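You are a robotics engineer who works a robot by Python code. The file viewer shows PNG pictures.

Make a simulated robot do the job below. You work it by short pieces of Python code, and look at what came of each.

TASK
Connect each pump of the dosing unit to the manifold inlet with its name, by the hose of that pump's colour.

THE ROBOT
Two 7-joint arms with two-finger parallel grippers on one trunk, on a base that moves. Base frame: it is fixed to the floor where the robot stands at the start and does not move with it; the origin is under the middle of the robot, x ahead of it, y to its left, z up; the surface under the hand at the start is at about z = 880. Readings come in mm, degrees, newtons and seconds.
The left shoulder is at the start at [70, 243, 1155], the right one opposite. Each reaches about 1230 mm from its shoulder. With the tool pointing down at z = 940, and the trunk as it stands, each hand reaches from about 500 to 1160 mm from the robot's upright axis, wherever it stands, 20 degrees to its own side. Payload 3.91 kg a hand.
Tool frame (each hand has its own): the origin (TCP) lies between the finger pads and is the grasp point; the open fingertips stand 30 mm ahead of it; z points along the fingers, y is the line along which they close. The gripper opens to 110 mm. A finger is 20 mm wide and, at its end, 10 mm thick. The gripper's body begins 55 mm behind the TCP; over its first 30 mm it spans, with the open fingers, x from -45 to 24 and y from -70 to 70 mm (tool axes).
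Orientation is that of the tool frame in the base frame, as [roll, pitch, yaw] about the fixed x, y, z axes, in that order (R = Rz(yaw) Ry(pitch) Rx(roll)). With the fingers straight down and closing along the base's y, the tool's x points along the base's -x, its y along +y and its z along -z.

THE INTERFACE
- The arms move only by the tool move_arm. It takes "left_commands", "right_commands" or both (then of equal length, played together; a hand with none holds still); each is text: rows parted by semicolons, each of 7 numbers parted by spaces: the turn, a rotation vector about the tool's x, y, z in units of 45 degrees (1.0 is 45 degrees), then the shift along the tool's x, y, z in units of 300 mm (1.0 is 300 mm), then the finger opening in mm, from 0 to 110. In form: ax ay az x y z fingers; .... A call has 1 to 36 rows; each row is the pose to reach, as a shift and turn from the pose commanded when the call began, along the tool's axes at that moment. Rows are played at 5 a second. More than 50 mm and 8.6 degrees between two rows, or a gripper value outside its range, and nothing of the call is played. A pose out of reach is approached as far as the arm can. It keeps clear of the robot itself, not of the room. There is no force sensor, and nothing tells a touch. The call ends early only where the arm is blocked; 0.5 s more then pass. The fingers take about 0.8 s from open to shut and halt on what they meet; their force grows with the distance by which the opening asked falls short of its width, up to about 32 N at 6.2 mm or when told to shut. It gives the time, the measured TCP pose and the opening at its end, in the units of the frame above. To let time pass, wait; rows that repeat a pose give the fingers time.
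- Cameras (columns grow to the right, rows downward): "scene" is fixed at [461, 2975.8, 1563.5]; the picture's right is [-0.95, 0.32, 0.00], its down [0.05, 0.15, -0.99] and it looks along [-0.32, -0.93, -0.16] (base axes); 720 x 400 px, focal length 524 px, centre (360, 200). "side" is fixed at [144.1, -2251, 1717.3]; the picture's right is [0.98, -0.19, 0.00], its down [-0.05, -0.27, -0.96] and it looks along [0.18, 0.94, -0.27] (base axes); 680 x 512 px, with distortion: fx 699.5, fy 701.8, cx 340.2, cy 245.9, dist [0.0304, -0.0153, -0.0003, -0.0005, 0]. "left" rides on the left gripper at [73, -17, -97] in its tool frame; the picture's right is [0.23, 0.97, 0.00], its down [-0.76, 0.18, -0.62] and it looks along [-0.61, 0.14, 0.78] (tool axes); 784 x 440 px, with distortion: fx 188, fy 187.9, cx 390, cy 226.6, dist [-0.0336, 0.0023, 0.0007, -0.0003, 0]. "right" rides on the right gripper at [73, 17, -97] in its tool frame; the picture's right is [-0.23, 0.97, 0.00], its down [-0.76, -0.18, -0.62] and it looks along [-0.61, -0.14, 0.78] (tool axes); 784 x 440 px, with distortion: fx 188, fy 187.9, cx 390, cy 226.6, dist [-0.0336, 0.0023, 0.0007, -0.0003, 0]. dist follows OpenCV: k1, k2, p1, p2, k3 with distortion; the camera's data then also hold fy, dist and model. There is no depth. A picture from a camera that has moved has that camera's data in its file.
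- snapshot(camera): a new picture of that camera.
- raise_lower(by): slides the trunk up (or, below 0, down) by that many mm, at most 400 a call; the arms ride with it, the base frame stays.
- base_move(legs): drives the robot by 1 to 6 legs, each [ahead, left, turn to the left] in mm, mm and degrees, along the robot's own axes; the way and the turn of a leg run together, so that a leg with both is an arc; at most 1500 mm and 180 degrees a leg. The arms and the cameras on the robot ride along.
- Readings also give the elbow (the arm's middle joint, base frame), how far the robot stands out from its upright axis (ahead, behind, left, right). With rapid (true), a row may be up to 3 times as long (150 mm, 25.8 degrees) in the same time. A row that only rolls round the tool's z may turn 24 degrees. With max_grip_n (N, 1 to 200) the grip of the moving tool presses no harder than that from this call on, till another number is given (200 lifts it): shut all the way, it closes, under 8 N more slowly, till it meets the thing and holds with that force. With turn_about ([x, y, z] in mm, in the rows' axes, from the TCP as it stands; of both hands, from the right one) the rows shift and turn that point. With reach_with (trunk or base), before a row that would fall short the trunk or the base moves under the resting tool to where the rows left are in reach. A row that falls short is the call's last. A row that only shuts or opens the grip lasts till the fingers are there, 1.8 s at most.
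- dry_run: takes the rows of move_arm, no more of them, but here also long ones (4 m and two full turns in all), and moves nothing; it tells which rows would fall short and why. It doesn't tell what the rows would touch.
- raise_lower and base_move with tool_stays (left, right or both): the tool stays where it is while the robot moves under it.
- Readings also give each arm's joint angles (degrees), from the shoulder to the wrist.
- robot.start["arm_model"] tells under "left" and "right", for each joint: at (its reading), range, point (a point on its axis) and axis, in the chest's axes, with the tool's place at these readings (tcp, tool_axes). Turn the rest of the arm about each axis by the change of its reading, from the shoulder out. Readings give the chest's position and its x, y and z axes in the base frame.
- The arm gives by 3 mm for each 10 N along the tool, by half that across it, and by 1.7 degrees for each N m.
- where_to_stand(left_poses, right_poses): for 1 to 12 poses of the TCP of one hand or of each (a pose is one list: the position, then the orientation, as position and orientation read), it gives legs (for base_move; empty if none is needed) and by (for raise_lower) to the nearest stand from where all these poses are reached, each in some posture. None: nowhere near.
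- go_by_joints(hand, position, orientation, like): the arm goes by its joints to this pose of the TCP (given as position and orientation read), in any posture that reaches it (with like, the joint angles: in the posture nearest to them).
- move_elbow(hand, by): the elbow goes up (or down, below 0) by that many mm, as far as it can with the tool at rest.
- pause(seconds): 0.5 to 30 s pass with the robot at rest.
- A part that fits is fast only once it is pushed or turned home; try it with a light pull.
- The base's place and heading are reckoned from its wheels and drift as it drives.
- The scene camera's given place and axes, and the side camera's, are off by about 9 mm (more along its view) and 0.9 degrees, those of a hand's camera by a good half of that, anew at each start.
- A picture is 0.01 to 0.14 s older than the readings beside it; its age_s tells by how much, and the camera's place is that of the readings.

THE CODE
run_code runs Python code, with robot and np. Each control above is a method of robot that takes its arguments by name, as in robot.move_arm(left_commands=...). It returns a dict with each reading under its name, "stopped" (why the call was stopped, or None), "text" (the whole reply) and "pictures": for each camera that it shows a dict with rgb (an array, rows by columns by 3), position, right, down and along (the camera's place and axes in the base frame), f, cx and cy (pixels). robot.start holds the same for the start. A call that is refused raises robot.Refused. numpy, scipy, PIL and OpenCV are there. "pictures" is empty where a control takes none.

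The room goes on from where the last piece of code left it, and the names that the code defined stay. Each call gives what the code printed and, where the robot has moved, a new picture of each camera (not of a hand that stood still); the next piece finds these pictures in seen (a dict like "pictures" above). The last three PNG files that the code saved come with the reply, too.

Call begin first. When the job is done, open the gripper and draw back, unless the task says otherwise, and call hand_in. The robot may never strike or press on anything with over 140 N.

Request:
begin()

```text
The code runs in /workdir/runs/start0.
time: 0.0
left_position: [595.4, 238.9, 1293.5]
left_orientation: [179.9, -0.1, -180.0]
left_finger_gap: 109.9
left_joint angles: [105.0, 52.3, -67.7, 116.4, -65.0, 115.2, -108.4]
left_elbow: [411.7, 651.4, 1260.3]
right_position: [700.8, -305.2, 1316.5]
right_orientation: [-180.0, -0.1, 179.9]
right_finger_gap: 109.8
right_joint angles: [110.3, 52.5, -76.8, 101.5, -70.7, 115.3, -125.2]
right_elbow: [402.5, -650.5, 1286.0]
trunk travel left (down, up): [-600.0, 340.0]
robot x, y, heading: [-1.6, -0.4, -0.1]
stands out: [765.0, 270.0, 740.0, 741.0]
chest position: [10.2, -0.6, 1154.5]
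chest axes: [[1.0, 0.0, -0.0088], [0.0, 1.0, 0.0002], [0.0088, -0.0002, 1.0]]
at 0 s; pictures: scene, right, left, side
```

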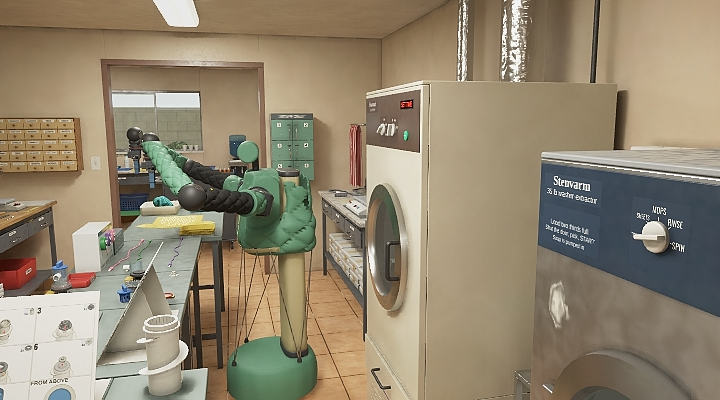

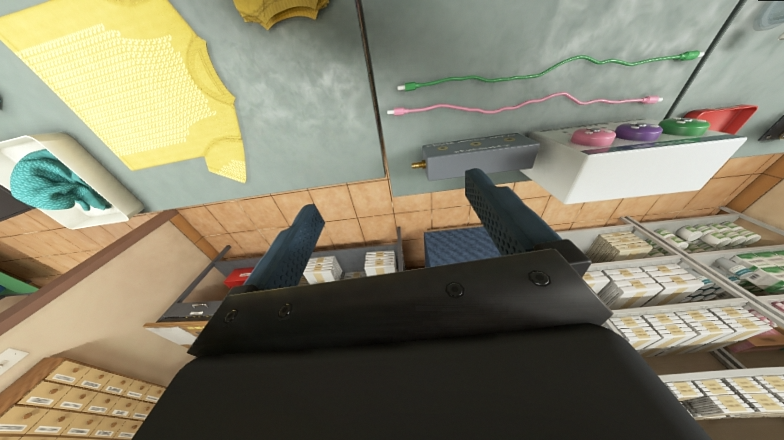

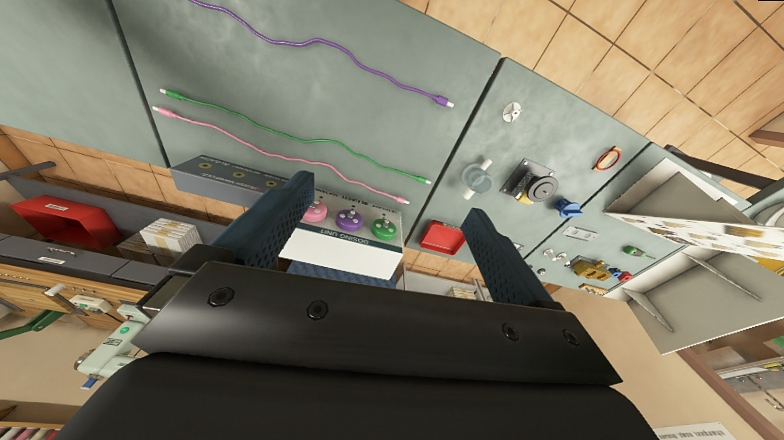

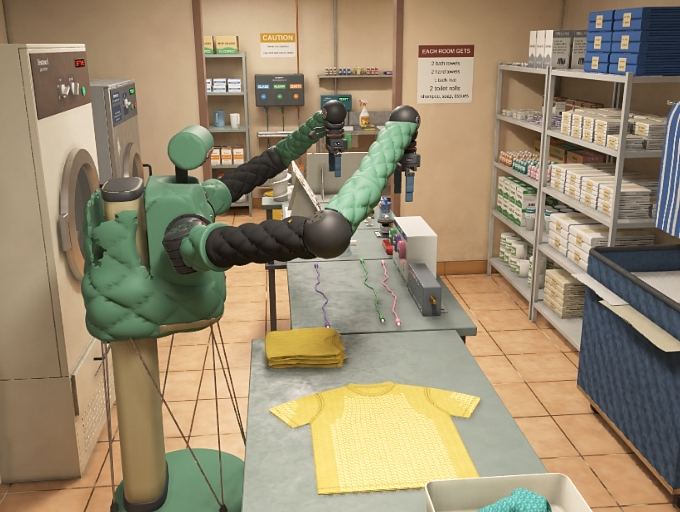

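```python
import numpy as np, cv2, json
from PIL import Image
from scipy.spatial.transform import Rotation as Rot
print({k:(v if k not in('pictures','text') else None) for k,v in robot.start.items()})
for k,p in robot.start['pictures'].items():
    print(k,{a:b for a,b in p.items() if a!='rgb'})
def crop(p,box,s,name):
    im=Image.fromarray(p['rgb']).crop(box)
    im=im.resize((int(im.width*s),int(im.height*s)),Image.LANCZOS); im.save(name)
P=robot.start['pictures']
crop(P['left'],(140,60,480,300),4,'a.png')
crop(P['right'],(370,30,770,230),3.5,'b.png')
crop(P['side'],(280,190,500,360),5,'c.png')
```

```text
{'stopped': None, 'text': None, 'time': 0.0, 'left_position': [595.4, 238.9, 1293.5], 'left_orientation': [179.9, -0.1, -180.0], 'left_finger_gap': 109.9, 'left_joint angles': [105.0, 52.3, -67.7, 116.4, -65.0, 115.2, -108.4], 'left_elbow': [411.7, 651.4, 1260.3], 'right_position': [700.8, -305.2, 1316.5], 'right_orientation': [-180.0, -0.1, 179.9], 'right_finger_gap': 109.8, 'right_joint angles': [110.3, 52.5, -76.8, 101.5, -70.7, 115.3, -125.2], 'right_elbow': [402.5, -650.5, 1286.0], 'trunk travel left (down, up)': [-600.0, 340.0], 'robot x, y, heading': [-1.6, -0.4, -0.1], 'stands out': [765.0, 270.0, 740.0, 741.0], 'chest position': [10.2, -0.6, 1154.5], 'chest axes': [[1.0, 0.0, -0.0088], [0.0, 1.0, 0.0002], [0.0088, -0.0002, 1.0]], 'pictures': None, 'arm_model': {'left': {'at': [105.0, 52.33, -67.7, 116.41, -64.98, 115.19, -108.41], 'range': [[-66.0, 170.0], [-23.0, 147.0], [-147.0, 147.0], [2.0, 144.0], [-164.0, 164.0], [-115.0, 115.0], [-172.0, 172.0]], 'point': [[59.8, 156.1, 1.2], [59.8, 242.8, 1.2], [155.3, 371.2, 27.7], [400.7, 649.9, 110.3], [474.9, 529.7, 193.8], [569.6, 238.3, 339.9], [570.6, 238.3, 284.9]], 'axis': [[0.0, -1.0, 0.0002], [-0.2673, 0.0002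, 0.9636], [-0.5889, -0.7916, -0.1632], [0.5368, -0.2321, -0.8112], [-0.2792, 0.8584, -0.4304], [0.9485, 0.3164, 0.0157], [-0.0166, 0.0, 0.9999]], 'slides': [False, False, False, False, False, False, False], 'tcp': [572.8, 238.3, 149.9], 'tool_axes': [[-0.9999, -0.0006, -0.0166], [-0.0006, 1.0, 0.0], [0.0166, 0.0, -0.9999]]}, 'right': {'at': [110.34, 52.52, -76.75, 101.53, -70.74, 115.31, -125.18], 'range': [[-66.0, 170.0], [-23.0, 147.0], [-147.0, 147.0], [2.0, 144.0], [-164.0, 164.0], [-115.0, 115.0], [-172.0, 172.0]], 'point': [[59.8, -155.6, 1.3], [59.8, -242.2, 1.3], [152.1, -371.0, 36.5], [391.1, -649.4, 136.7], [498.6, -555.8, 217.8], [673.0, -304.9, 365.7], [673.9, -304.9, 310.7]], 'axis': [[0.0, -1.0, 0.0002], [0.3559, -0.0002, -0.9345], [0.5687, -0.7935, 0.2167], [-0.5163, -0.1393, 0.845], [0.5137, 0.7391, 0.4357], [-0.8171, 0.5763, -0.014], [0.0167, -0.0006, -0.9999]], 'slides': [False, False, False, False, False, False, False], 'tcp': [676.2, -305.0, 175.7], 'tool_axes': [[-0.9999, 0.0002, -0.0167], [0.0002, 1.0, -0.0006], [0.0167, -0.0006, -0.9999]]}}}
scene {'position': array([ 461. , 2975.8, 1563.5]), 'right': array([-0.9463,  0.3233,  0.    ]), 'down': array([ 0.0505,  0.1477, -0.9877]), 'along': array([-0.3193, -0.9347, -0.1561]), 'f': 523.6, 'cx': 360.0, 'cy': 200.0, 'age_s': 0.032}
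right {'position': array([ 626.1, -289. , 1415.8]), 'right': array([ 0.2294,  0.9733, -0.0012]), 'down': array([ 0.7616, -0.1788,  0.6229]), 'along': array([ 0.6061, -0.1438, -0.7823]), 'f': 188.0, 'cx': 390.0, 'cy': 226.6, 'fy': 187.9, 'dist': array([-0.0336,  0.0023,  0.0007, -0.0003,  0.    ]), 'model': 'radial', 'age_s': 0.041}
left {'position': array([ 523.7,  222. , 1391.6]), 'right': array([-0.2275,  0.9738,  0.0015]), 'down': array([0.7629, 0.1773, 0.6218]), 'along': array([ 0.6053,  0.1425, -0.7831]), 'f': 188.0, 'cx': 390.0, 'cy': 226.6, 'fy': 187.9, 'dist': array([-0.0336,  0.0023,  0.0007, -0.0003,  0.    ]), 'model': 'radial', 'age_s': 0.05}
side {'position': array([  144.1, -2251. ,  1717.3]), 'right': array([ 0.9821, -0.1883,  0.    ]), 'down': array([-0.0515, -0.2687, -0.9619]), 'along': array([ 0.1811,  0.9447, -0.2736]), 'f': 699.5, 'cx': 340.2, 'cy': 245.9, 'fy': 701.8, 'dist': array([ 0.0304, -0.0153, -0.0003, -0.0005,  0.    ]), 'model': 'radial', 'age_s': 0.024}
at 0 s; pictures: a.png, b.png, c.png
```

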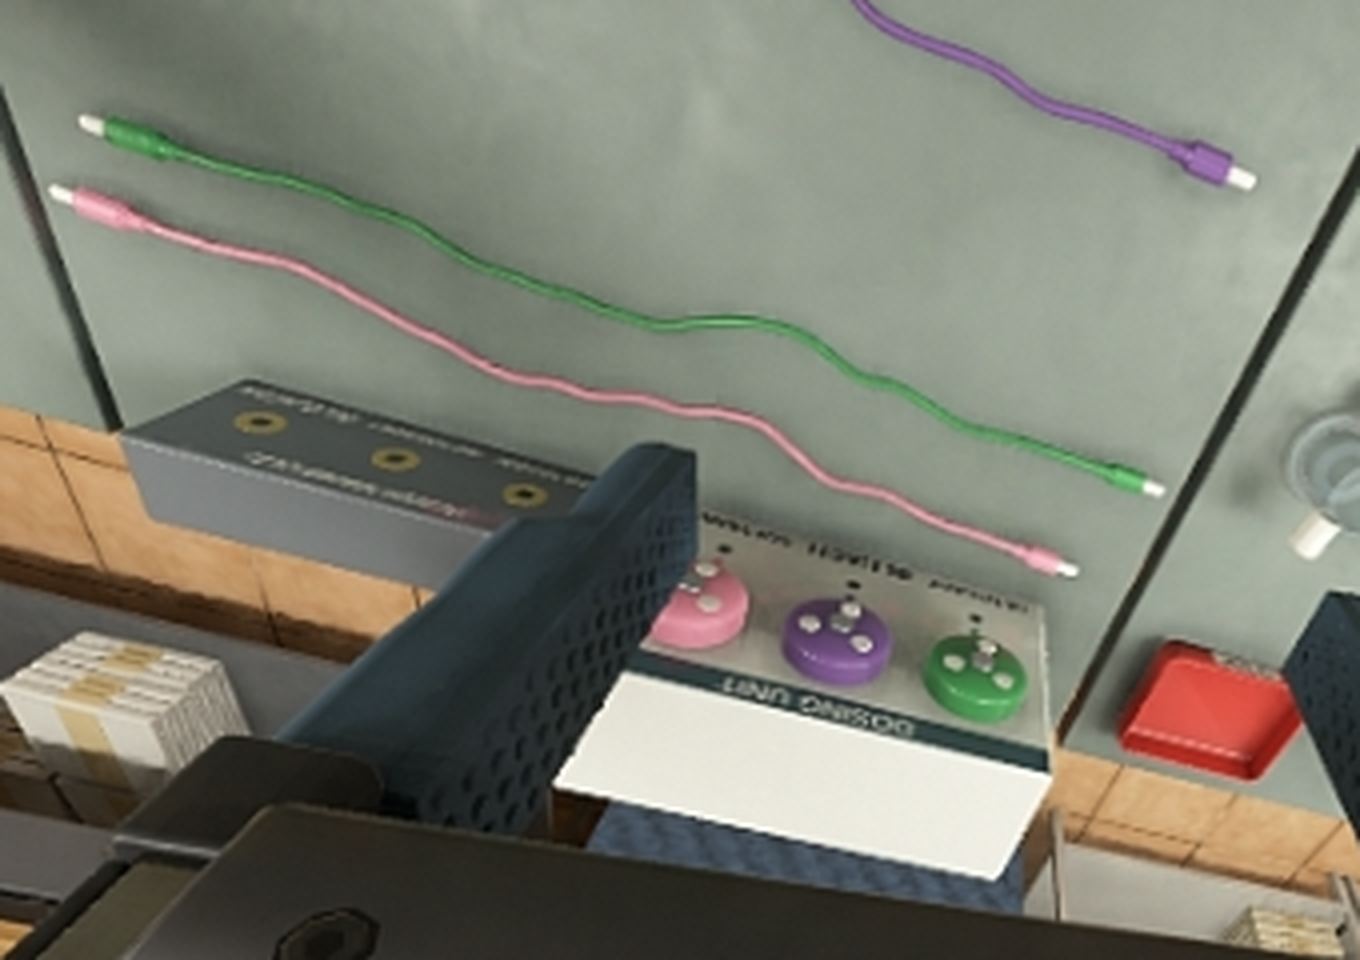

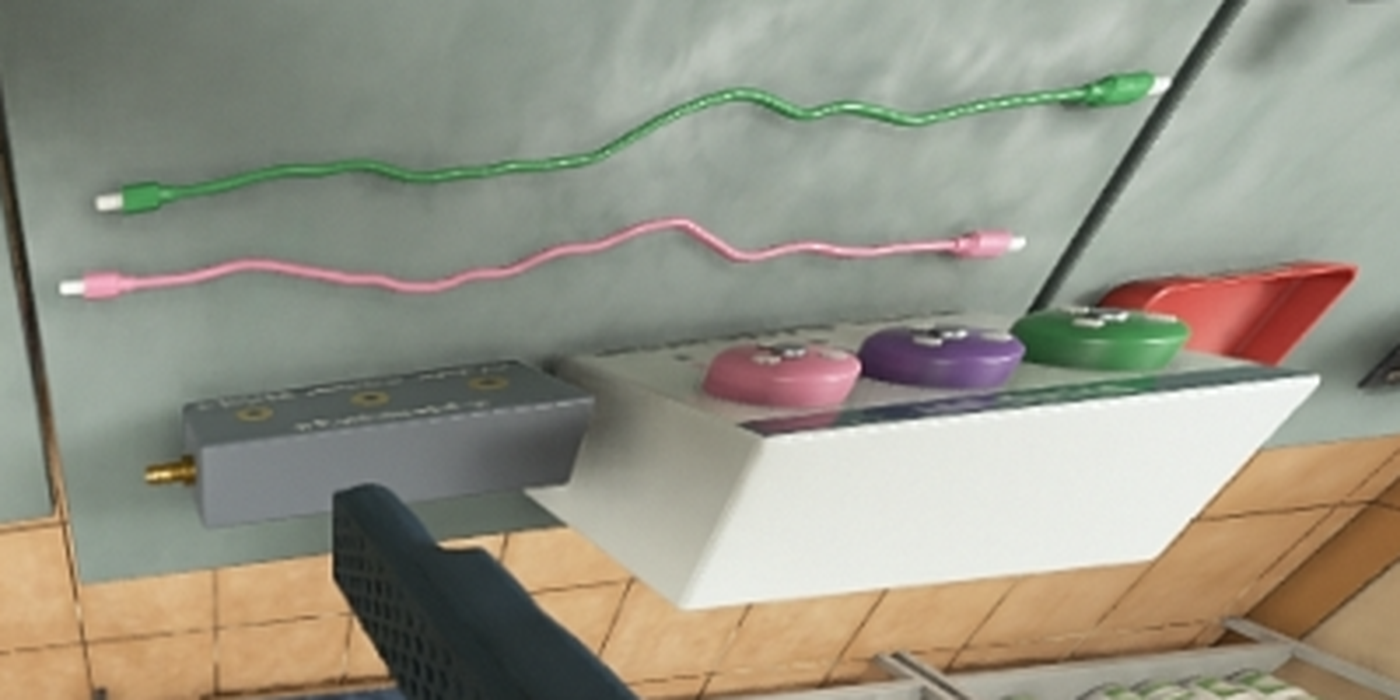

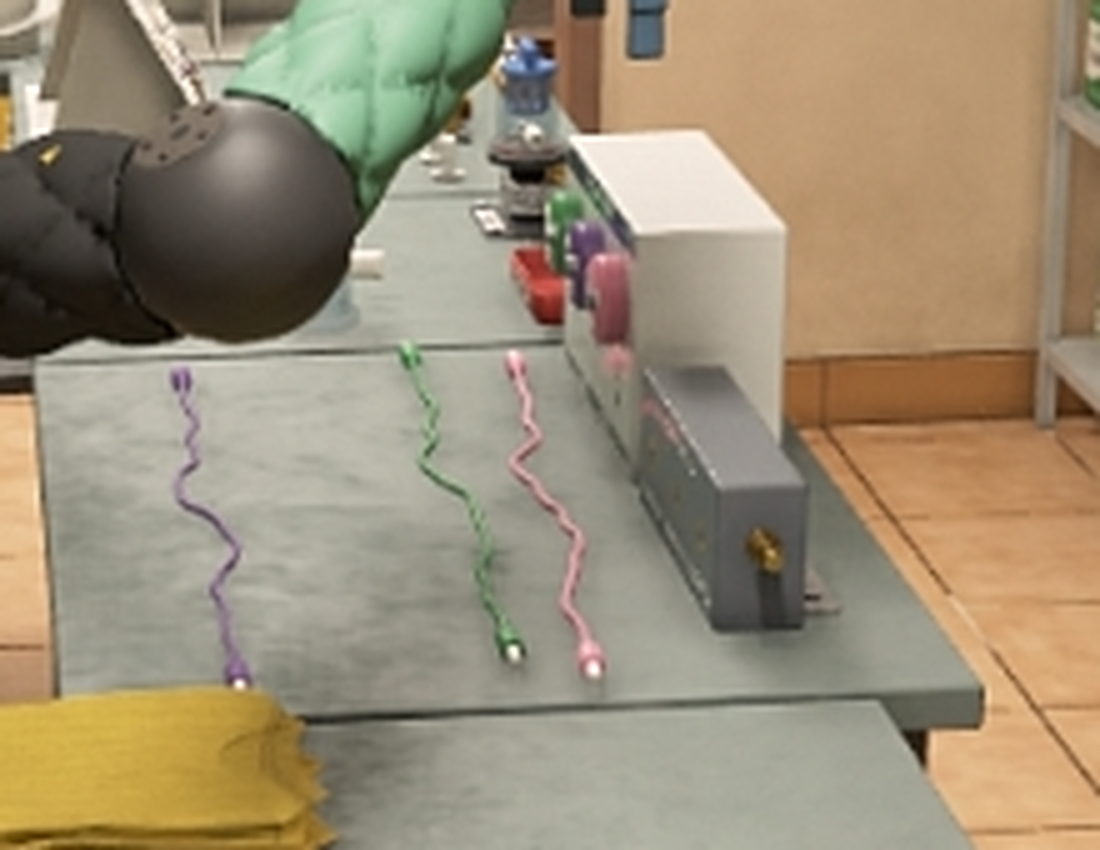

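```python
def Kd(p):
    K=np.array([[p['f'],0,p['cx']],[0,p.get('fy',p['f']),p['cy']],[0,0,1.]])
    return K,np.array(p.get('dist',np.zeros(5)),float)
def Rc(p):
    M=np.stack([p['right'],p['down'],p['along']],1)
    U,_,V=np.linalg.svd(M); return U@V
def ray(p,u,v):
    K,d=Kd(p)
    n=cv2.undistortPointsIter(np.array([[[u,v]]],float),K,d,None,None,(3,100,1e-9))[0,0]
    r=Rc(p)@np.array([n[0],n[1],1.]); return np.array(p['position'],float),r/np.linalg.norm(r)
def onplane(p,u,v,val,ax=2):
    o,r=ray(p,u,v); return o+r*(val-o[ax])/r[ax]
def proj(p,X):
    K,d=Kd(p); X=np.atleast_2d(np.array(X,float))
    c=(X-p['position'])@Rc(p)
    return cv2.projectPoints(c,np.zeros(3),np.zeros(3),K,d)[0][:,0]
def tri(obs):
    A=np.zeros((3,3));b=np.zeros(3);L=[]
    for p,u,v in obs:
        o,r=ray(p,u,v);M=np.eye(3)-np.outer(r,r);A+=M;b+=M@o;L.append((o,M))
    X=np.linalg.solve(A,b)
    return X,[round(float(np.linalg.norm(M@(X-o))),1) for o,M in L]
np.set_printoptions(precision=1,suppress=True,linewidth=150)
L=lambda x,y:(P['left'],140+x/4,60+y/4)
R_=lambda x,y:(P['right'],370+x/3.5,30+y/3.5)
S=lambda x,y:(P['side'],280+x/5,190+y/5)
for n,o in dict(gR=[L(82,122),R_(97,203),S(515,655)],pR=[L(52,190),R_(60,289),S(595,668)],gL=[L(1163,490),R_(1170,83)],pL=[L(1078,571),R_(1025,242)],
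  m1=[L(260,422),R_(254,413)],m2=[L(394,459),R_(370,398)],m3=[L(525,495),R_(489,383)],d1=[L(724,549),R_(683,357),S(618,397)],
  mtopR=[L(122,436),R_(200,445),S(720,487)],dtopL=[L(1048,770),R_(1320,375),S(570,137)]).items():
    print(n,*tri(o))
for n,o in dict(vL=L(1255,182),vL2=L(1180,152)).items(): print(n,onplane(*o,888))
for o in [S(240,685),S(181,372),S(36,357),S(60,690),S(980,688)]: print(onplane(*o,885))
```

```text
gR [ 649.1 -276.8  894.4] [4.0, 5.4, 9.3]
pR [ 690.8 -311.4  895.2] [5.2, 4.8, 9.9]
gL [718.5 385.8 901.3] [3.3, 3.3]
pL [796.5 347.  900.1] [3.2, 3.2]
m1 [ 787.2 -194.1  936.9] [1.2, 1.2]
m2 [ 794.8 -114.3  937.5] [1.5, 1.5]
m3 [802.4 -33.5 937.9] [1.7, 1.7]
d1 [820.   95.8 935.3] [1.4, 8.4, 9.5]
mtopR [ 791.3 -240.4  981.4] [1.9, 7.2, 9.1]
dtopL [ 843.   327.4 1074.2] [1.9, 8.6, 9.6]
vL [534.3 375.3 888. ]
vL2 [530.9 328.2 888. ]
[ 486.  -267.3  885. ]
[550.7 377.4 885. ]
[442.1 439.3 885. ]
[ 375.8 -254.2  885. ]
[ 933.5 -357.4  885. ]
at 0 s; pictures: none, as the robot has not moved
```

```python
ST={k:v for k,v in robot.start.items() if k not in('pictures','text','arm_model')}
GR={'left':110,'right':110}
def upd(r):
    for k,v in r.items():
        if k not in('pictures','text'): ST[k]=v
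    return r
def pose(h):
    return np.array(ST[h+'_position'],float),Rot.from_euler('xyz',ST[h+'_orientation'],degrees=True).as_matrix()
R0=np.diag([-1.,1,-1])
def TR(yaw,tilt,roll=0):
    # heading yaw = direction of tool -x (forward); tilt = fingers lean forward from vertical; roll about the heading
    return Rot.from_euler('z',yaw,degrees=True).as_matrix()@Rot.from_euler('x',roll,degrees=True).as_matrix()@Rot.from_euler('y',-tilt,degrees=True).as_matrix()@R0
def eul(R): return list(Rot.from_matrix(R).as_euler('xyz',degrees=True))
def mkrows(h,wps,step=35,astep=7,g=None,base=None):
    p0,Q0=pose(h) if base is None else base
    p,Q=p0,Q0; rows=[]; g=GR[h] if g is None else g
    for w in wps:
        p1=np.array(w[0],float);Q1=w[1] if w[1] is not None else Q
        st=w[2] if len(w)>2 else step
        rv=Rot.from_matrix(Q.T@Q1).as_rotvec()
        n=max(1,int(np.ceil(max(np.linalg.norm(p1-p)/st,np.degrees(np.linalg.norm(rv))/astep))))
        for i in range(1,n+1):
            pi=p+(p1-p)*i/n;Qi=Q@Rot.from_rotvec(rv*i/n).as_matrix()
            rows.append(np.r_[np.degrees(Rot.from_matrix(Q0.T@Qi).as_rotvec())/45,Q0.T@(pi-p0)/300,g])
        p,Q=p1,Q1
    return rows
def txt(rows): return '; '.join(' '.join('%.5f'%x for x in r) for r in rows)
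def show(h):
    p,Q=pose(h); print(h,p,np.array(ST[h+'_orientation']),'gap',ST[h+'_finger_gap'],'J',ST[h+'_joint angles'],'elb',ST[h+'_elbow'],'t',ST['time'])
def dry(h,wps,**k):
    rows=mkrows(h,wps,**k)
    if len(rows)>36: rows=mkrows(h,wps,step=100,astep=15)
    r=robot.dry_run(**{h+'_commands':txt(rows)}); print(r['text']); return r
def go(h,wps,step=35,astep=7,g=None,quiet=False,**kw):
    if g is not None: GR[h]=g
    rows=mkrows(h,wps,step,astep)
    assert len(rows)<=36,len(rows)
    r=upd(robot.move_arm(**{h+'_commands':txt(rows)},**kw))
    if r['stopped']: print('STOPPED',r['stopped'])
    if not quiet: show(h)
    return r
def snap(c):
    r=robot.snapshot(camera=c); return r['pictures'][c]
print(TR(0,40)[:,2])
dry('left',[([680,190,1020],TR(-5,40))])
dry('right',[([660,-110,1000],TR(-5,40))])
```

```text
[ 0.6  0.  -0.8]
every row is in reach
every row is in reach
at 0 s; pictures: scene, side
```

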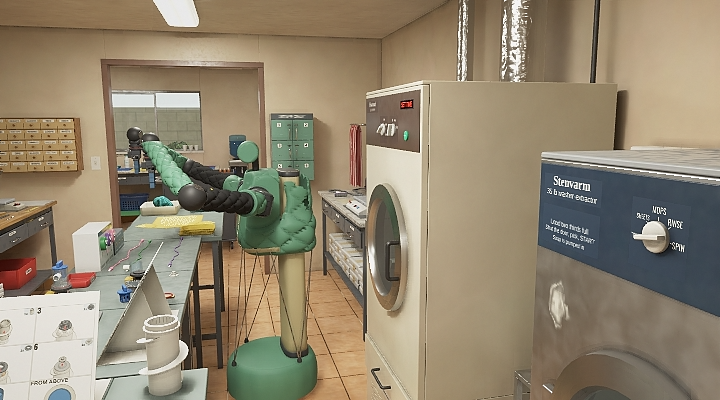

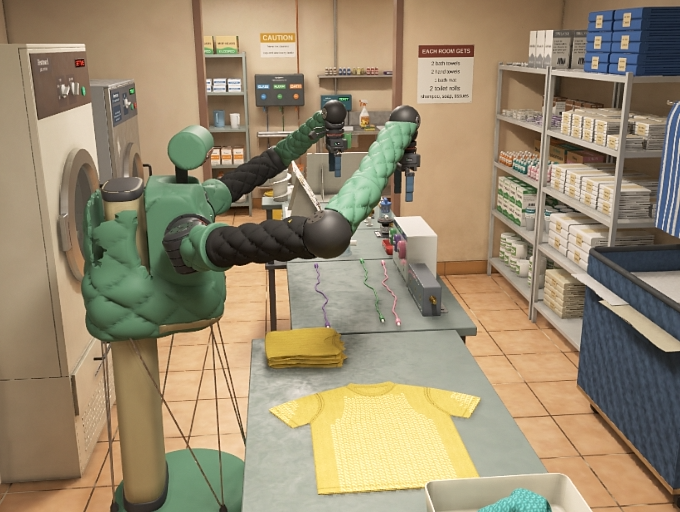

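```python
r=go('left',[([690,200,1020],TR(-5,40))])
r=go('right',[([690,-110,1000],TR(-5,40))])
A1=snap('left');B1=snap('right')
def rot(p,box,s,name):
    im=Image.fromarray(p['rgb']).crop(box)
    im=im.resize((int(im.width*s),int(im.height*s)),Image.LANCZOS).rotate(180); im.save(name)
rot(A1,(200,60,580,300),3.5,'a.png');rot(B1,(200,60,580,300),3.5,'b.png')
```

```text
left [ 690.8  199.1 1022.2] [-180.    39.9  174.8] gap 109.9 J [87.7, 57.7, -85.2, 132.2, -127.2, 79.1, -107.9] elb [389.0, 679.1, 1146.9] t 3.0
right [ 687.  -109.7 1002.1] [179.7  39.8 175.1] gap 109.8 J [96.1, 44.3, -97.0, 130.3, -128.9, 86.3, -86.3] elb [479.8, -593.6, 1194.8] t 6.3
at 6 s; pictures: scene, right, left, side, a.png, b.png
```

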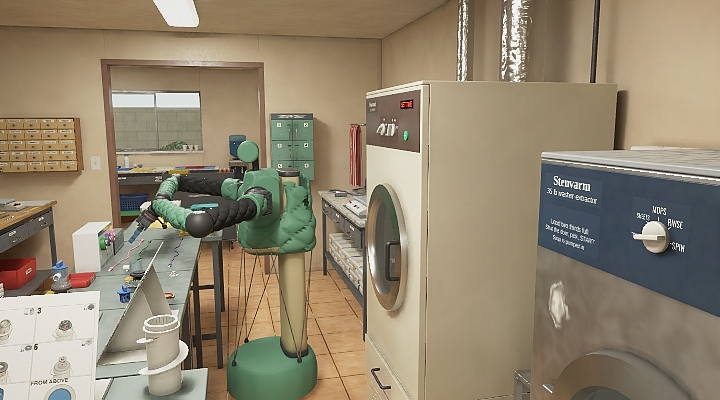

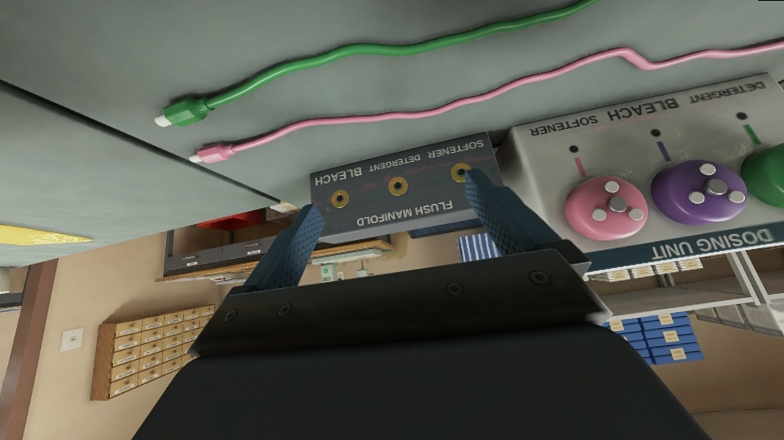

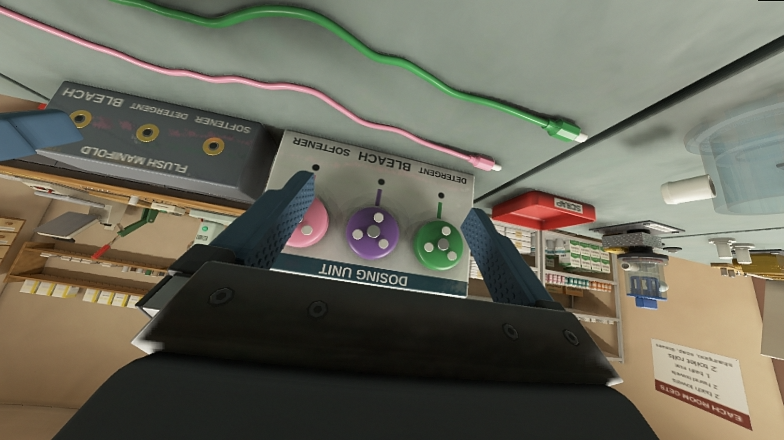

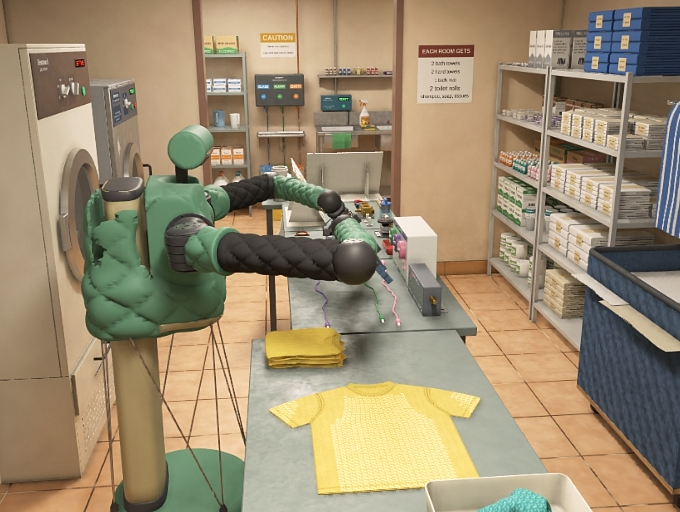

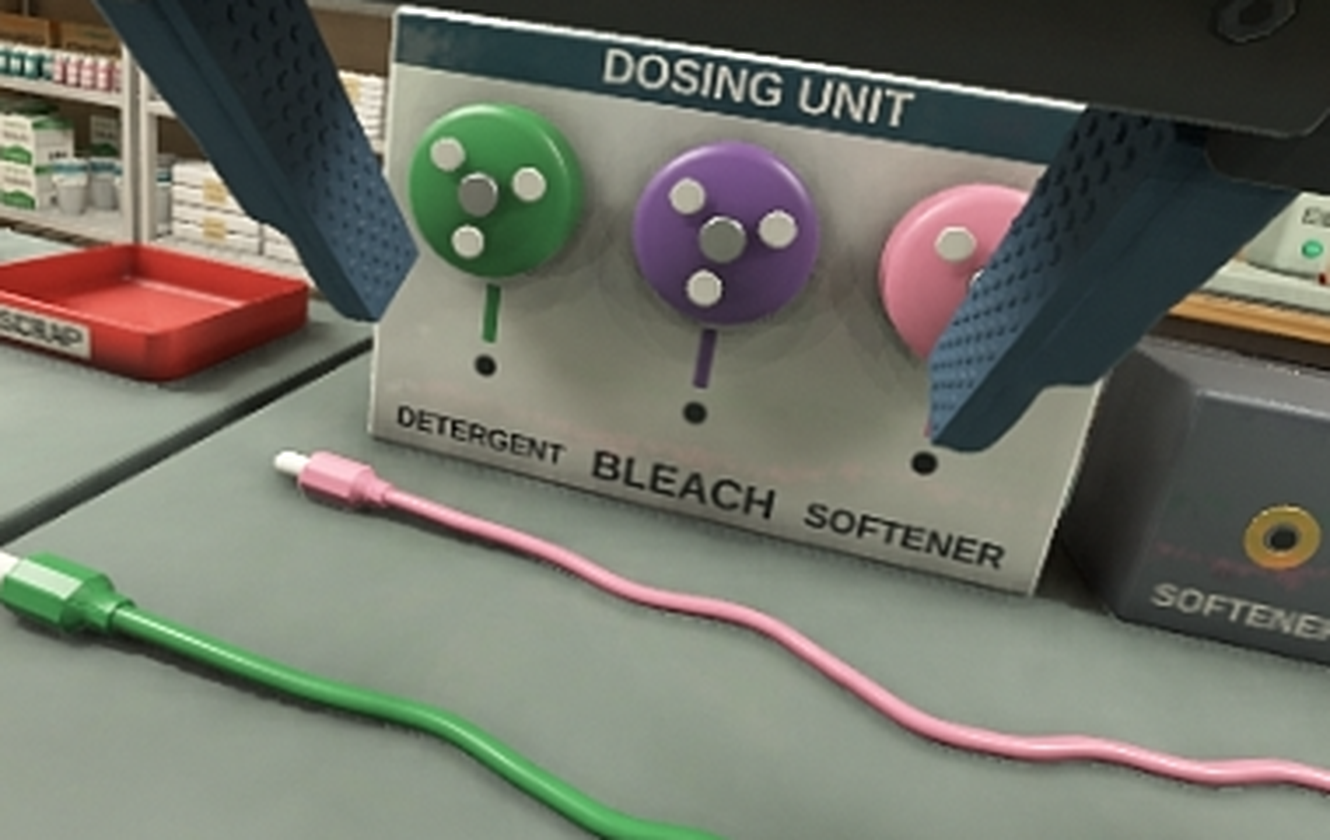

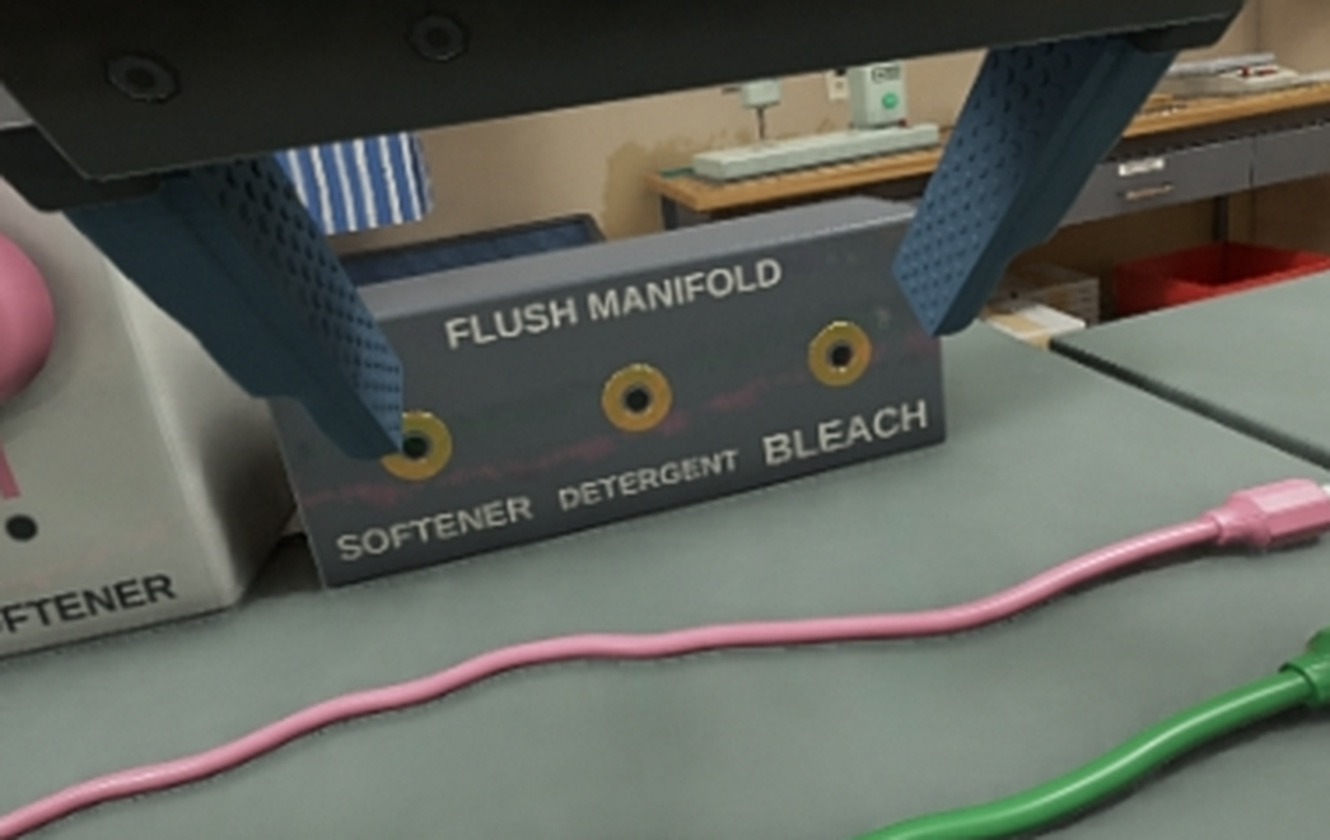

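```python
VIEWS={'left':[],'right':[]}
def rec(h):
    p=snap(h); p=dict(p); p['tcp'],p['Q']=pose(h); VIEWS[h].append(p)
    print(h,len(VIEWS[h])-1,'cam in tool',p['Q'].T@(p['position']-p['tcp']),np.round(p['Q'].T@p['along'],4).tolist())
    return p
rec('left');rec('right')
go('right',[([660,-60,990],TR(45,40))]); B2=rec('right')
crop(B2,(300,100,784,440),2.8,'a.png')
rot(B2,(200,40,784,400),2.3,'a.png')
```

```text
left 0 cam in tool [ 73.1 -17.  -96.9] [-0.6081, 0.1452, 0.7805]
right 0 cam in tool [ 72.5  17.6 -98.2] [-0.6095, -0.1419, 0.78]
right [660.  -61.5 989.1] [-179.8   40.1 -135.1] gap 109.8 J [96.1, 49.8, -98.8, 130.6, -118.2, 53.5, -133.6] elb [446.3, -633.5, 1188.3] t 8.5
right 1 cam in tool [ 71.3  17.6 -98.7] [-0.607, -0.1422, 0.7818]
at 9 s; pictures: scene, right, side, a.png
```

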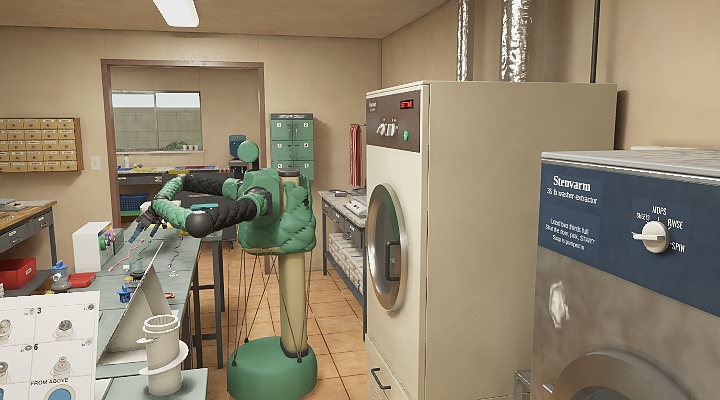

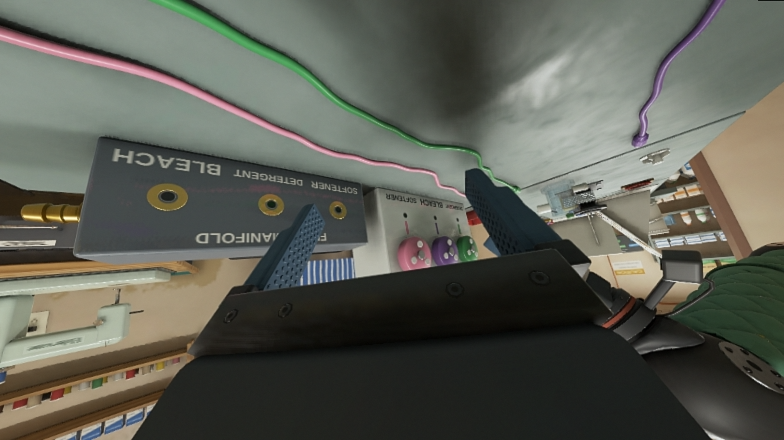

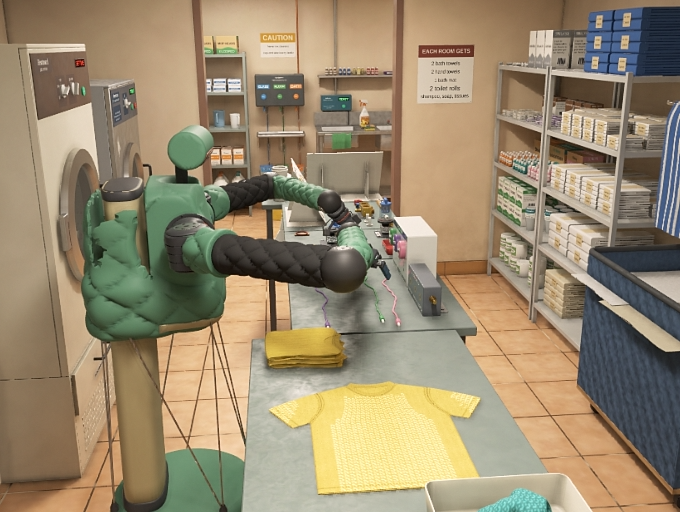

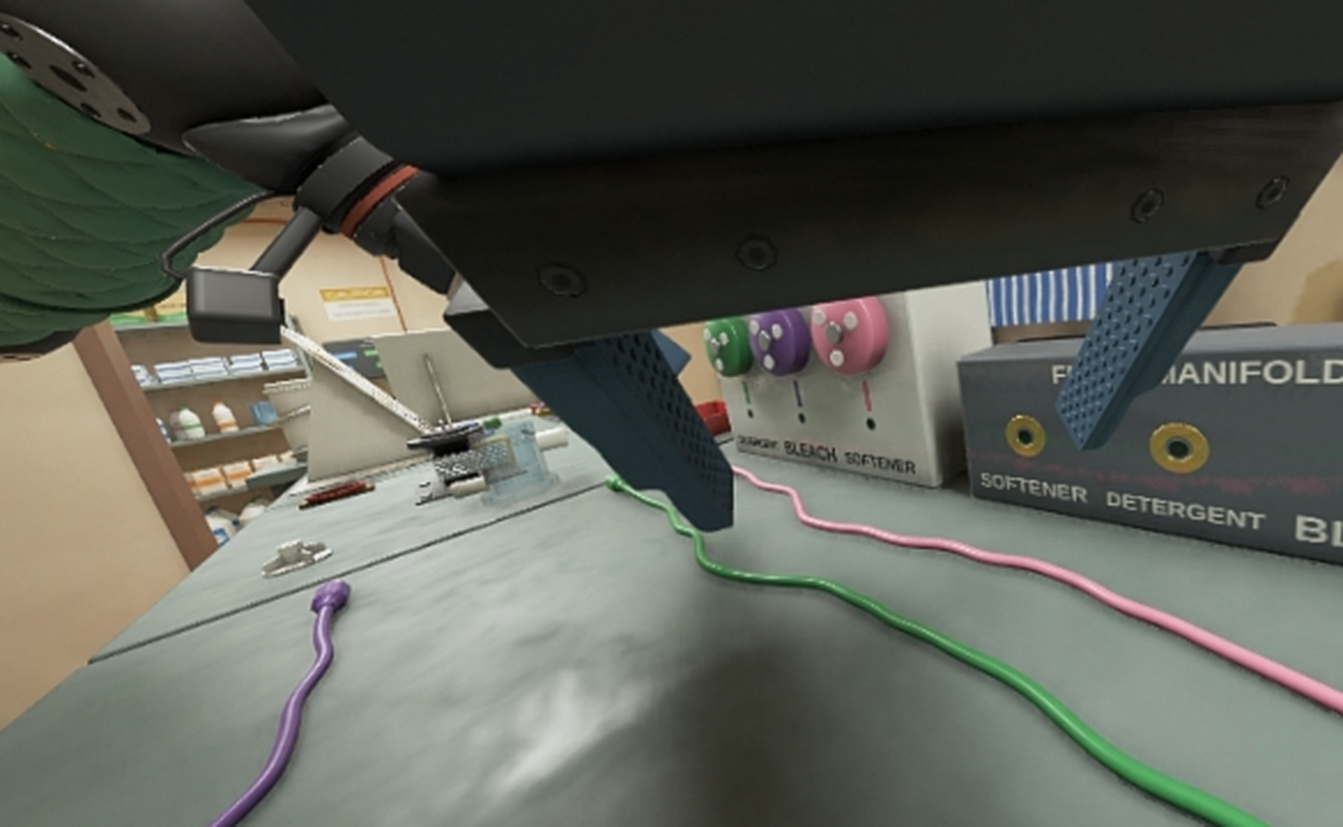

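```python
go('left',[([640,380,1150],TR(-5,30))])
for p,Q in [([720,-110,965],TR(-5,45)),([720,-190,975],TR(15,35)),([720,-20,985],TR(-30,35)),([720,60,985],TR(-5,40,15)),([730,170,980],TR(10,45,-15)),([700,120,1060],TR(20,10)),([700,-60,1040],TR(-20,5)),([690,-200,1010],TR(-10,15,20))]:
    go('right',[(p,Q)]); rec('right')
def sheet(ps,name,cols=2,s=1):
    ims=[Image.fromarray(p['rgb'][:320]).rotate(180) for p in ps]
    W,H=ims[0].size; rows=(len(ims)+cols-1)//cols
    S_=Image.new('RGB',(W*cols,H*rows))
    for i,im in enumerate(ims): S_.paste(im,(W*(i%cols),H*(i//cols)))
    S_.save(name)
sheet(VIEWS['right'][2:],'a.png')
```

```text
left [ 637.1  378.5 1150.4] [-179.7   30.2  175.3] gap 109.9 J [94.9, 76.7, -74.9, 130.0, -99.3, 84.1, -131.3] elb [224.9, 762.9, 1189.5] t 11.1
right [ 722.5 -109.1  964.7] [-179.7   45.1  175.2] gap 109.8 J [89.3, 43.6, -97.0, 127.0, -140.8, 85.0, -86.9] elb [485.3, -589.2, 1159.4] t 13.2
right 2 cam in tool [ 73.4  15.6 -99.3] [-0.607, -0.142, 0.7819]
right [ 717.6 -189.3  975.2] [-180.    35.3 -165. ] gap 109.8 J [92.2, 56.6, -96.6, 126.5, -123.2, 66.5, -117.2] elb [395.5, -673.0, 1174.8] t 14.5
right 3 cam in tool [ 72.8  17.3 -98.2] [-0.6055, -0.1414, 0.7832]
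right [719.3 -19.7 985.9] [-179.9   34.7  150.1] gap 109.8 J [92.1, 28.1, -94.8, 116.4, -121.3, 102.0, -63.9] elb [562.7, -462.7, 1182.6] t 16.4
right 4 cam in tool [ 73.4  16.9 -97.1] [-0.6081, -0.1406, 0.7813]
right [721.4  59.  985.2] [161.1  38.3 163. ] gap 109.8 J [89.4, 28.6, -93.8, 120.0, -135.0, 80.5, -73.1] elb [563.0, -467.8, 1162.4] t 17.9
right 5 cam in tool [ 73.3  17.3 -97.7] [-0.6079, -0.1422, 0.7811]
right [731.  170.8 979.6] [-159.3   43.3 -155.6] gap 109.8 J [97.3, 11.1, -103.0, 109.2, -133.3, 89.1, -92.9] elb [603.9, -313.8, 1226.9] t 19.3
right 6 cam in tool [ 74.7  17.7 -98.7] [-0.6054, -0.1433, 0.7829]
right [ 701.2  119.2 1061. ] [ 180.     9.9 -159.7] gap 109.8 J [96.3, 19.8, -87.6, 105.5, -92.6, 88.5, -114.2] elb [588.5, -390.6, 1223.6] t 21.0
right 7 cam in tool [ 74.1  17.7 -96.6] [-0.6069, -0.144, 0.7816]
right [ 695.1  -60.  1038.5] [-179.9    5.1  159.9] gap 109.8 J [95.5, 36.5, -88.7, 113.7, -89.6, 92.9, -82.7] elb [525.4, -537.4, 1211.4] t 22.6
right 8 cam in tool [ 73.3  17.4 -99.5] [-0.6063, -0.1408, 0.7826]
right [ 687.9 -198.5 1011.7] [159.2  14.4 164.5] gap 109.8 J [88.1, 59.5, -84.8, 124.6, -99.5, 70.5, -100.6] elb [373.8, -688.0, 1155.1] t 24.6
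right 9 cam in tool [ 72.7  15.4 -98.1] [-0.6067, -0.1426, 0.7822]
at 25 s; pictures: scene, right, left, side, a.png
```

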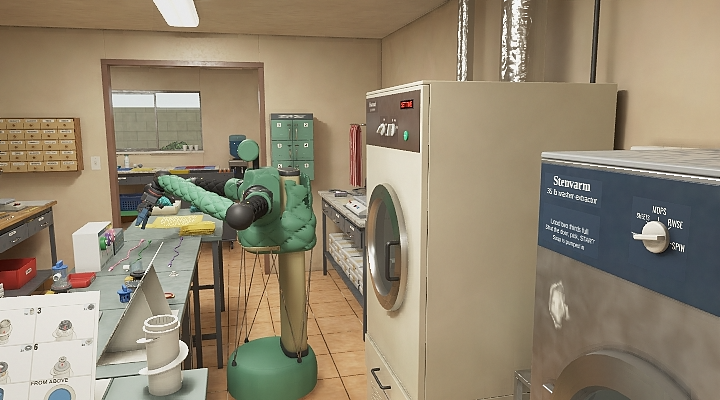

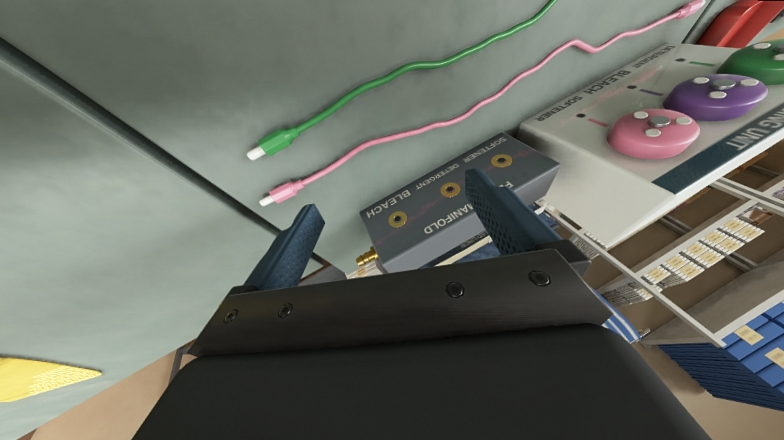

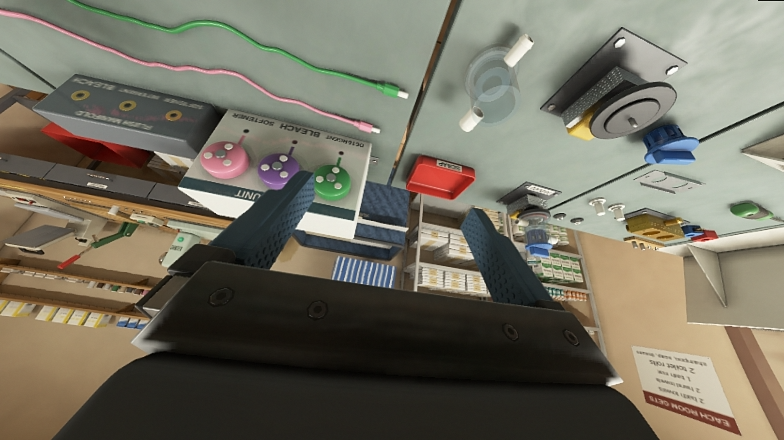

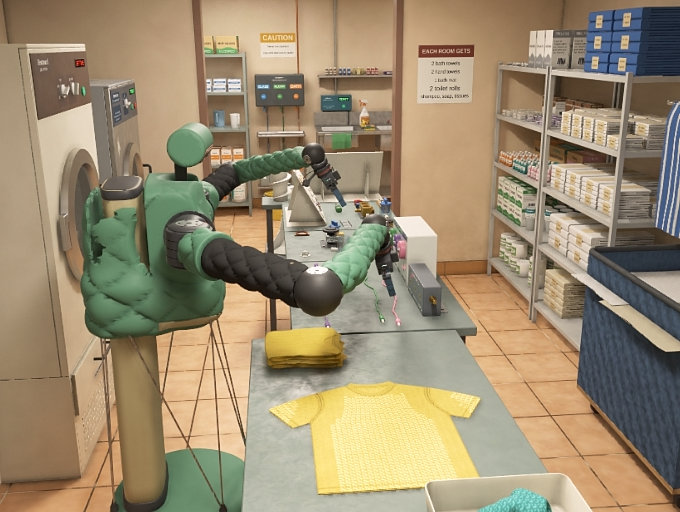

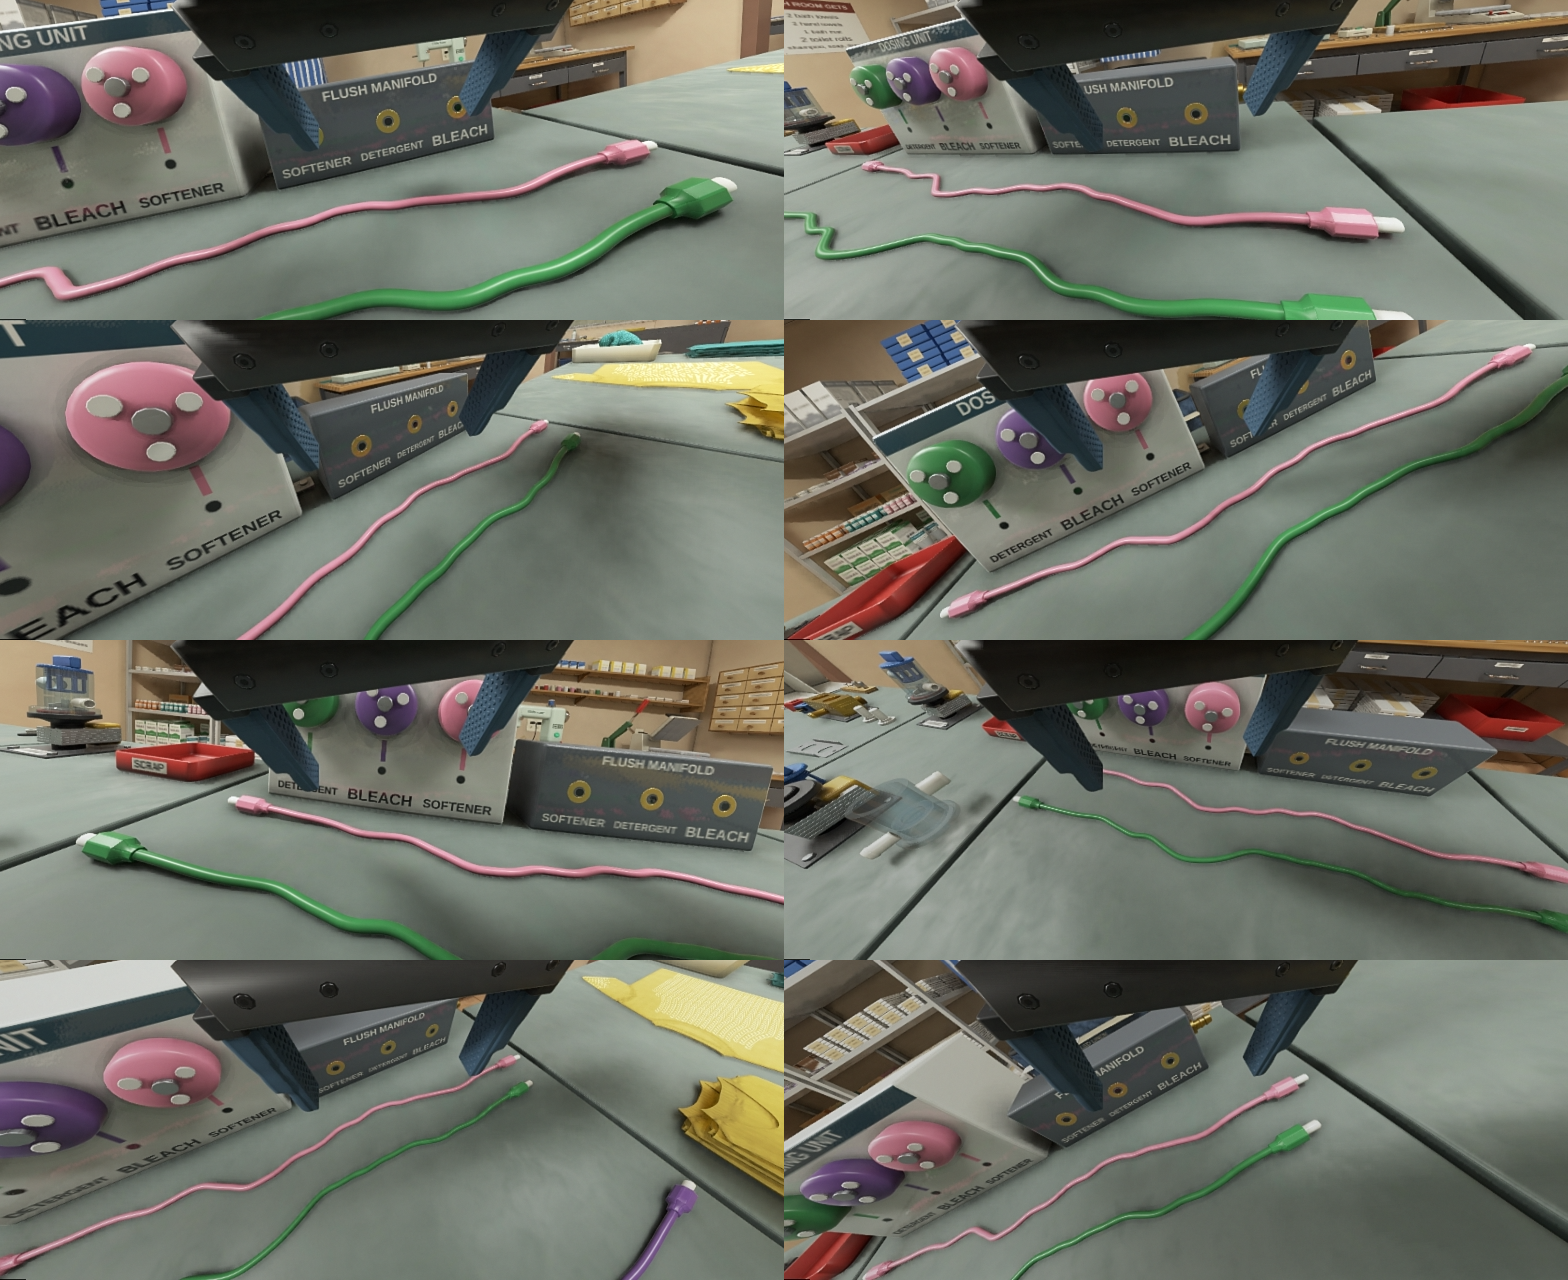

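```python
rec('left')
go('right',[([660,-330,1150],TR(-5,30))]); rec('right')
for p,Q in [([740,270,975],TR(-5,45)),([740,190,975],TR(-25,35)),([740,100,985],TR(20,35)),([720,20,985],TR(-5,40,15)),([720,-110,970],TR(-10,45,-15)),([715,-170,970],TR(-5,40)),([700,-60,1040],TR(-30,10)),([720,200,1030],TR(15,15,-15))]:
    go('left',[(p,Q)]); rec('left')
sheet(VIEWS['left'][2:],'a.png')
print(ST)
```

```text
left 1 cam in tool [ 72.  -17.6 -97.4] [-0.6043, 0.1446, 0.7835]
right [ 661.3 -333.5 1147.4] [179.7  29.5 174.8] gap 109.8 J [99.3, 69.2, -81.3, 128.7, -103.4, 88.3, -116.1] elb [290.2, -733.5, 1211.3] t 26.9
right 10 cam in tool [ 72.4  17.3 -98.5] [-0.6068, -0.1429, 0.7818]
left [740.7 271.5 972.1] [179.5  44.8 175.1] gap 109.9 J [78.0, 63.5, -83.2, 126.7, -137.4, 68.3, -113.7] elb [338.6, 711.8, 1115.5] t 29.5
left 2 cam in tool [ 72.8 -17.6 -96.3] [-0.6065, 0.1403, 0.7826]
left [738.3 190.1 976.4] [-179.9   35.1  154.7] gap 109.9 J [84.1, 57.2, -85.9, 123.2, -118.0, 64.7, -134.1] elb [393.2, 679.4, 1131.4] t 30.9
left 3 cam in tool [ 72.7 -16.9 -96.9] [-0.6092, 0.1422, 0.7802]
left [742.3 101.2 985.3] [ 179.9   34.9 -160.2] gap 109.9 J [84.5, 38.6, -85.4, 119.8, -128.3, 98.7, -82.9] elb [514.1, 550.8, 1123.7] t 32.9
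left 4 cam in tool [ 73.6 -19.3 -97.2] [-0.6075, 0.1418, 0.7816]
left [721.   19.  982.2] [160.5  38.4 162.8] gap 109.9 J [89.1, 31.3, -92.9, 121.5, -134.3, 96.6, -101.7] elb [549.7, 490.6, 1152.9] t 34.5
left 5 cam in tool [ 72.  -18.5 -97.6] [-0.6072, 0.1418, 0.7817]
left [ 718.3 -110.2  972.1] [-159.    43.  -175.2] gap 109.9 J [79.6, 26.4, -85.2, 119.1, -142.5, 76.9, -88.1] elb [564.2, 448.6, 1073.7] t 36.1
left 6 cam in tool [ 70.9 -15.6 -97.6] [-0.6076, 0.1403, 0.7817]
left [ 713.8 -168.6  971.2] [179.9  40.2 174.9] gap 109.9 J [84.7, 14.9, -89.1, 111.3, -135.6, 91.9, -90.0] elb [598.9, 348.1, 1112.5] t 37.2
left 7 cam in tool [ 73.5 -18.  -97. ] [-0.6063, 0.1413, 0.7826]
left [ 701.   -60.5 1038.7] [-179.8   10.   149.9] gap 109.9 J [88.6, 26.0, -80.4, 109.7, -96.6, 92.5, -127.2] elb [573.6, 448.2, 1155.2] t 38.9
left 8 cam in tool [ 73.3 -15.6 -97.5] [-0.6075, 0.1422, 0.7816]
left [ 719.6  199.9 1031.5] [-164.4   14.3 -160.9] gap 109.9 J [81.3, 54.5, -73.1, 120.2, -101.9, 83.5, -98.4] elb [410.9, 662.7, 1117.5] t 40.9
left 9 cam in tool [ 71.7 -16.7 -99.2] [-0.6062, 0.1411, 0.7826]
{'stopped': None, 'time': 40.9, 'left_position': [719.6, 199.9, 1031.5], 'left_orientation': [-164.4, 14.3, -160.9], 'left_finger_gap': 109.9, 'left_joint angles': [81.3, 54.5, -73.1, 120.2, -101.9, 83.5, -98.4], 'left_elbow': [410.9, 662.7, 1117.5], 'right_position': [662.4, -332.1, 1149.0], 'right_orientation': [179.7, 29.6, 174.7], 'right_finger_gap': 109.8, 'right_joint angles': [102.4, 69.2, -83.8, 128.5, -102.3, 87.9, -116.0], 'right_elbow': [289.2, -735.1, 1210.1], 'trunk travel left (down, up)': [-606.0, 334.0], 'robot x, y, heading': [-1.6, -0.4, -0.1], 'stands out': [754.0, 270.0, 750.0, 819.0], 'chest position': [8.4, -0.2, 1160.5], 'chest axes': [[1.0, -0.0004, -0.0076], [0.0004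, 1.0, 0.0001], [0.0076, -0.0001, 1.0]], "left joints allow a turn about the tool's z of": [70.0, -270.0], "right joints allow a turn about the tool's z of": [290.0, -50.0]}
at 41 s; pictures: scene, right, left, side, a.png
```

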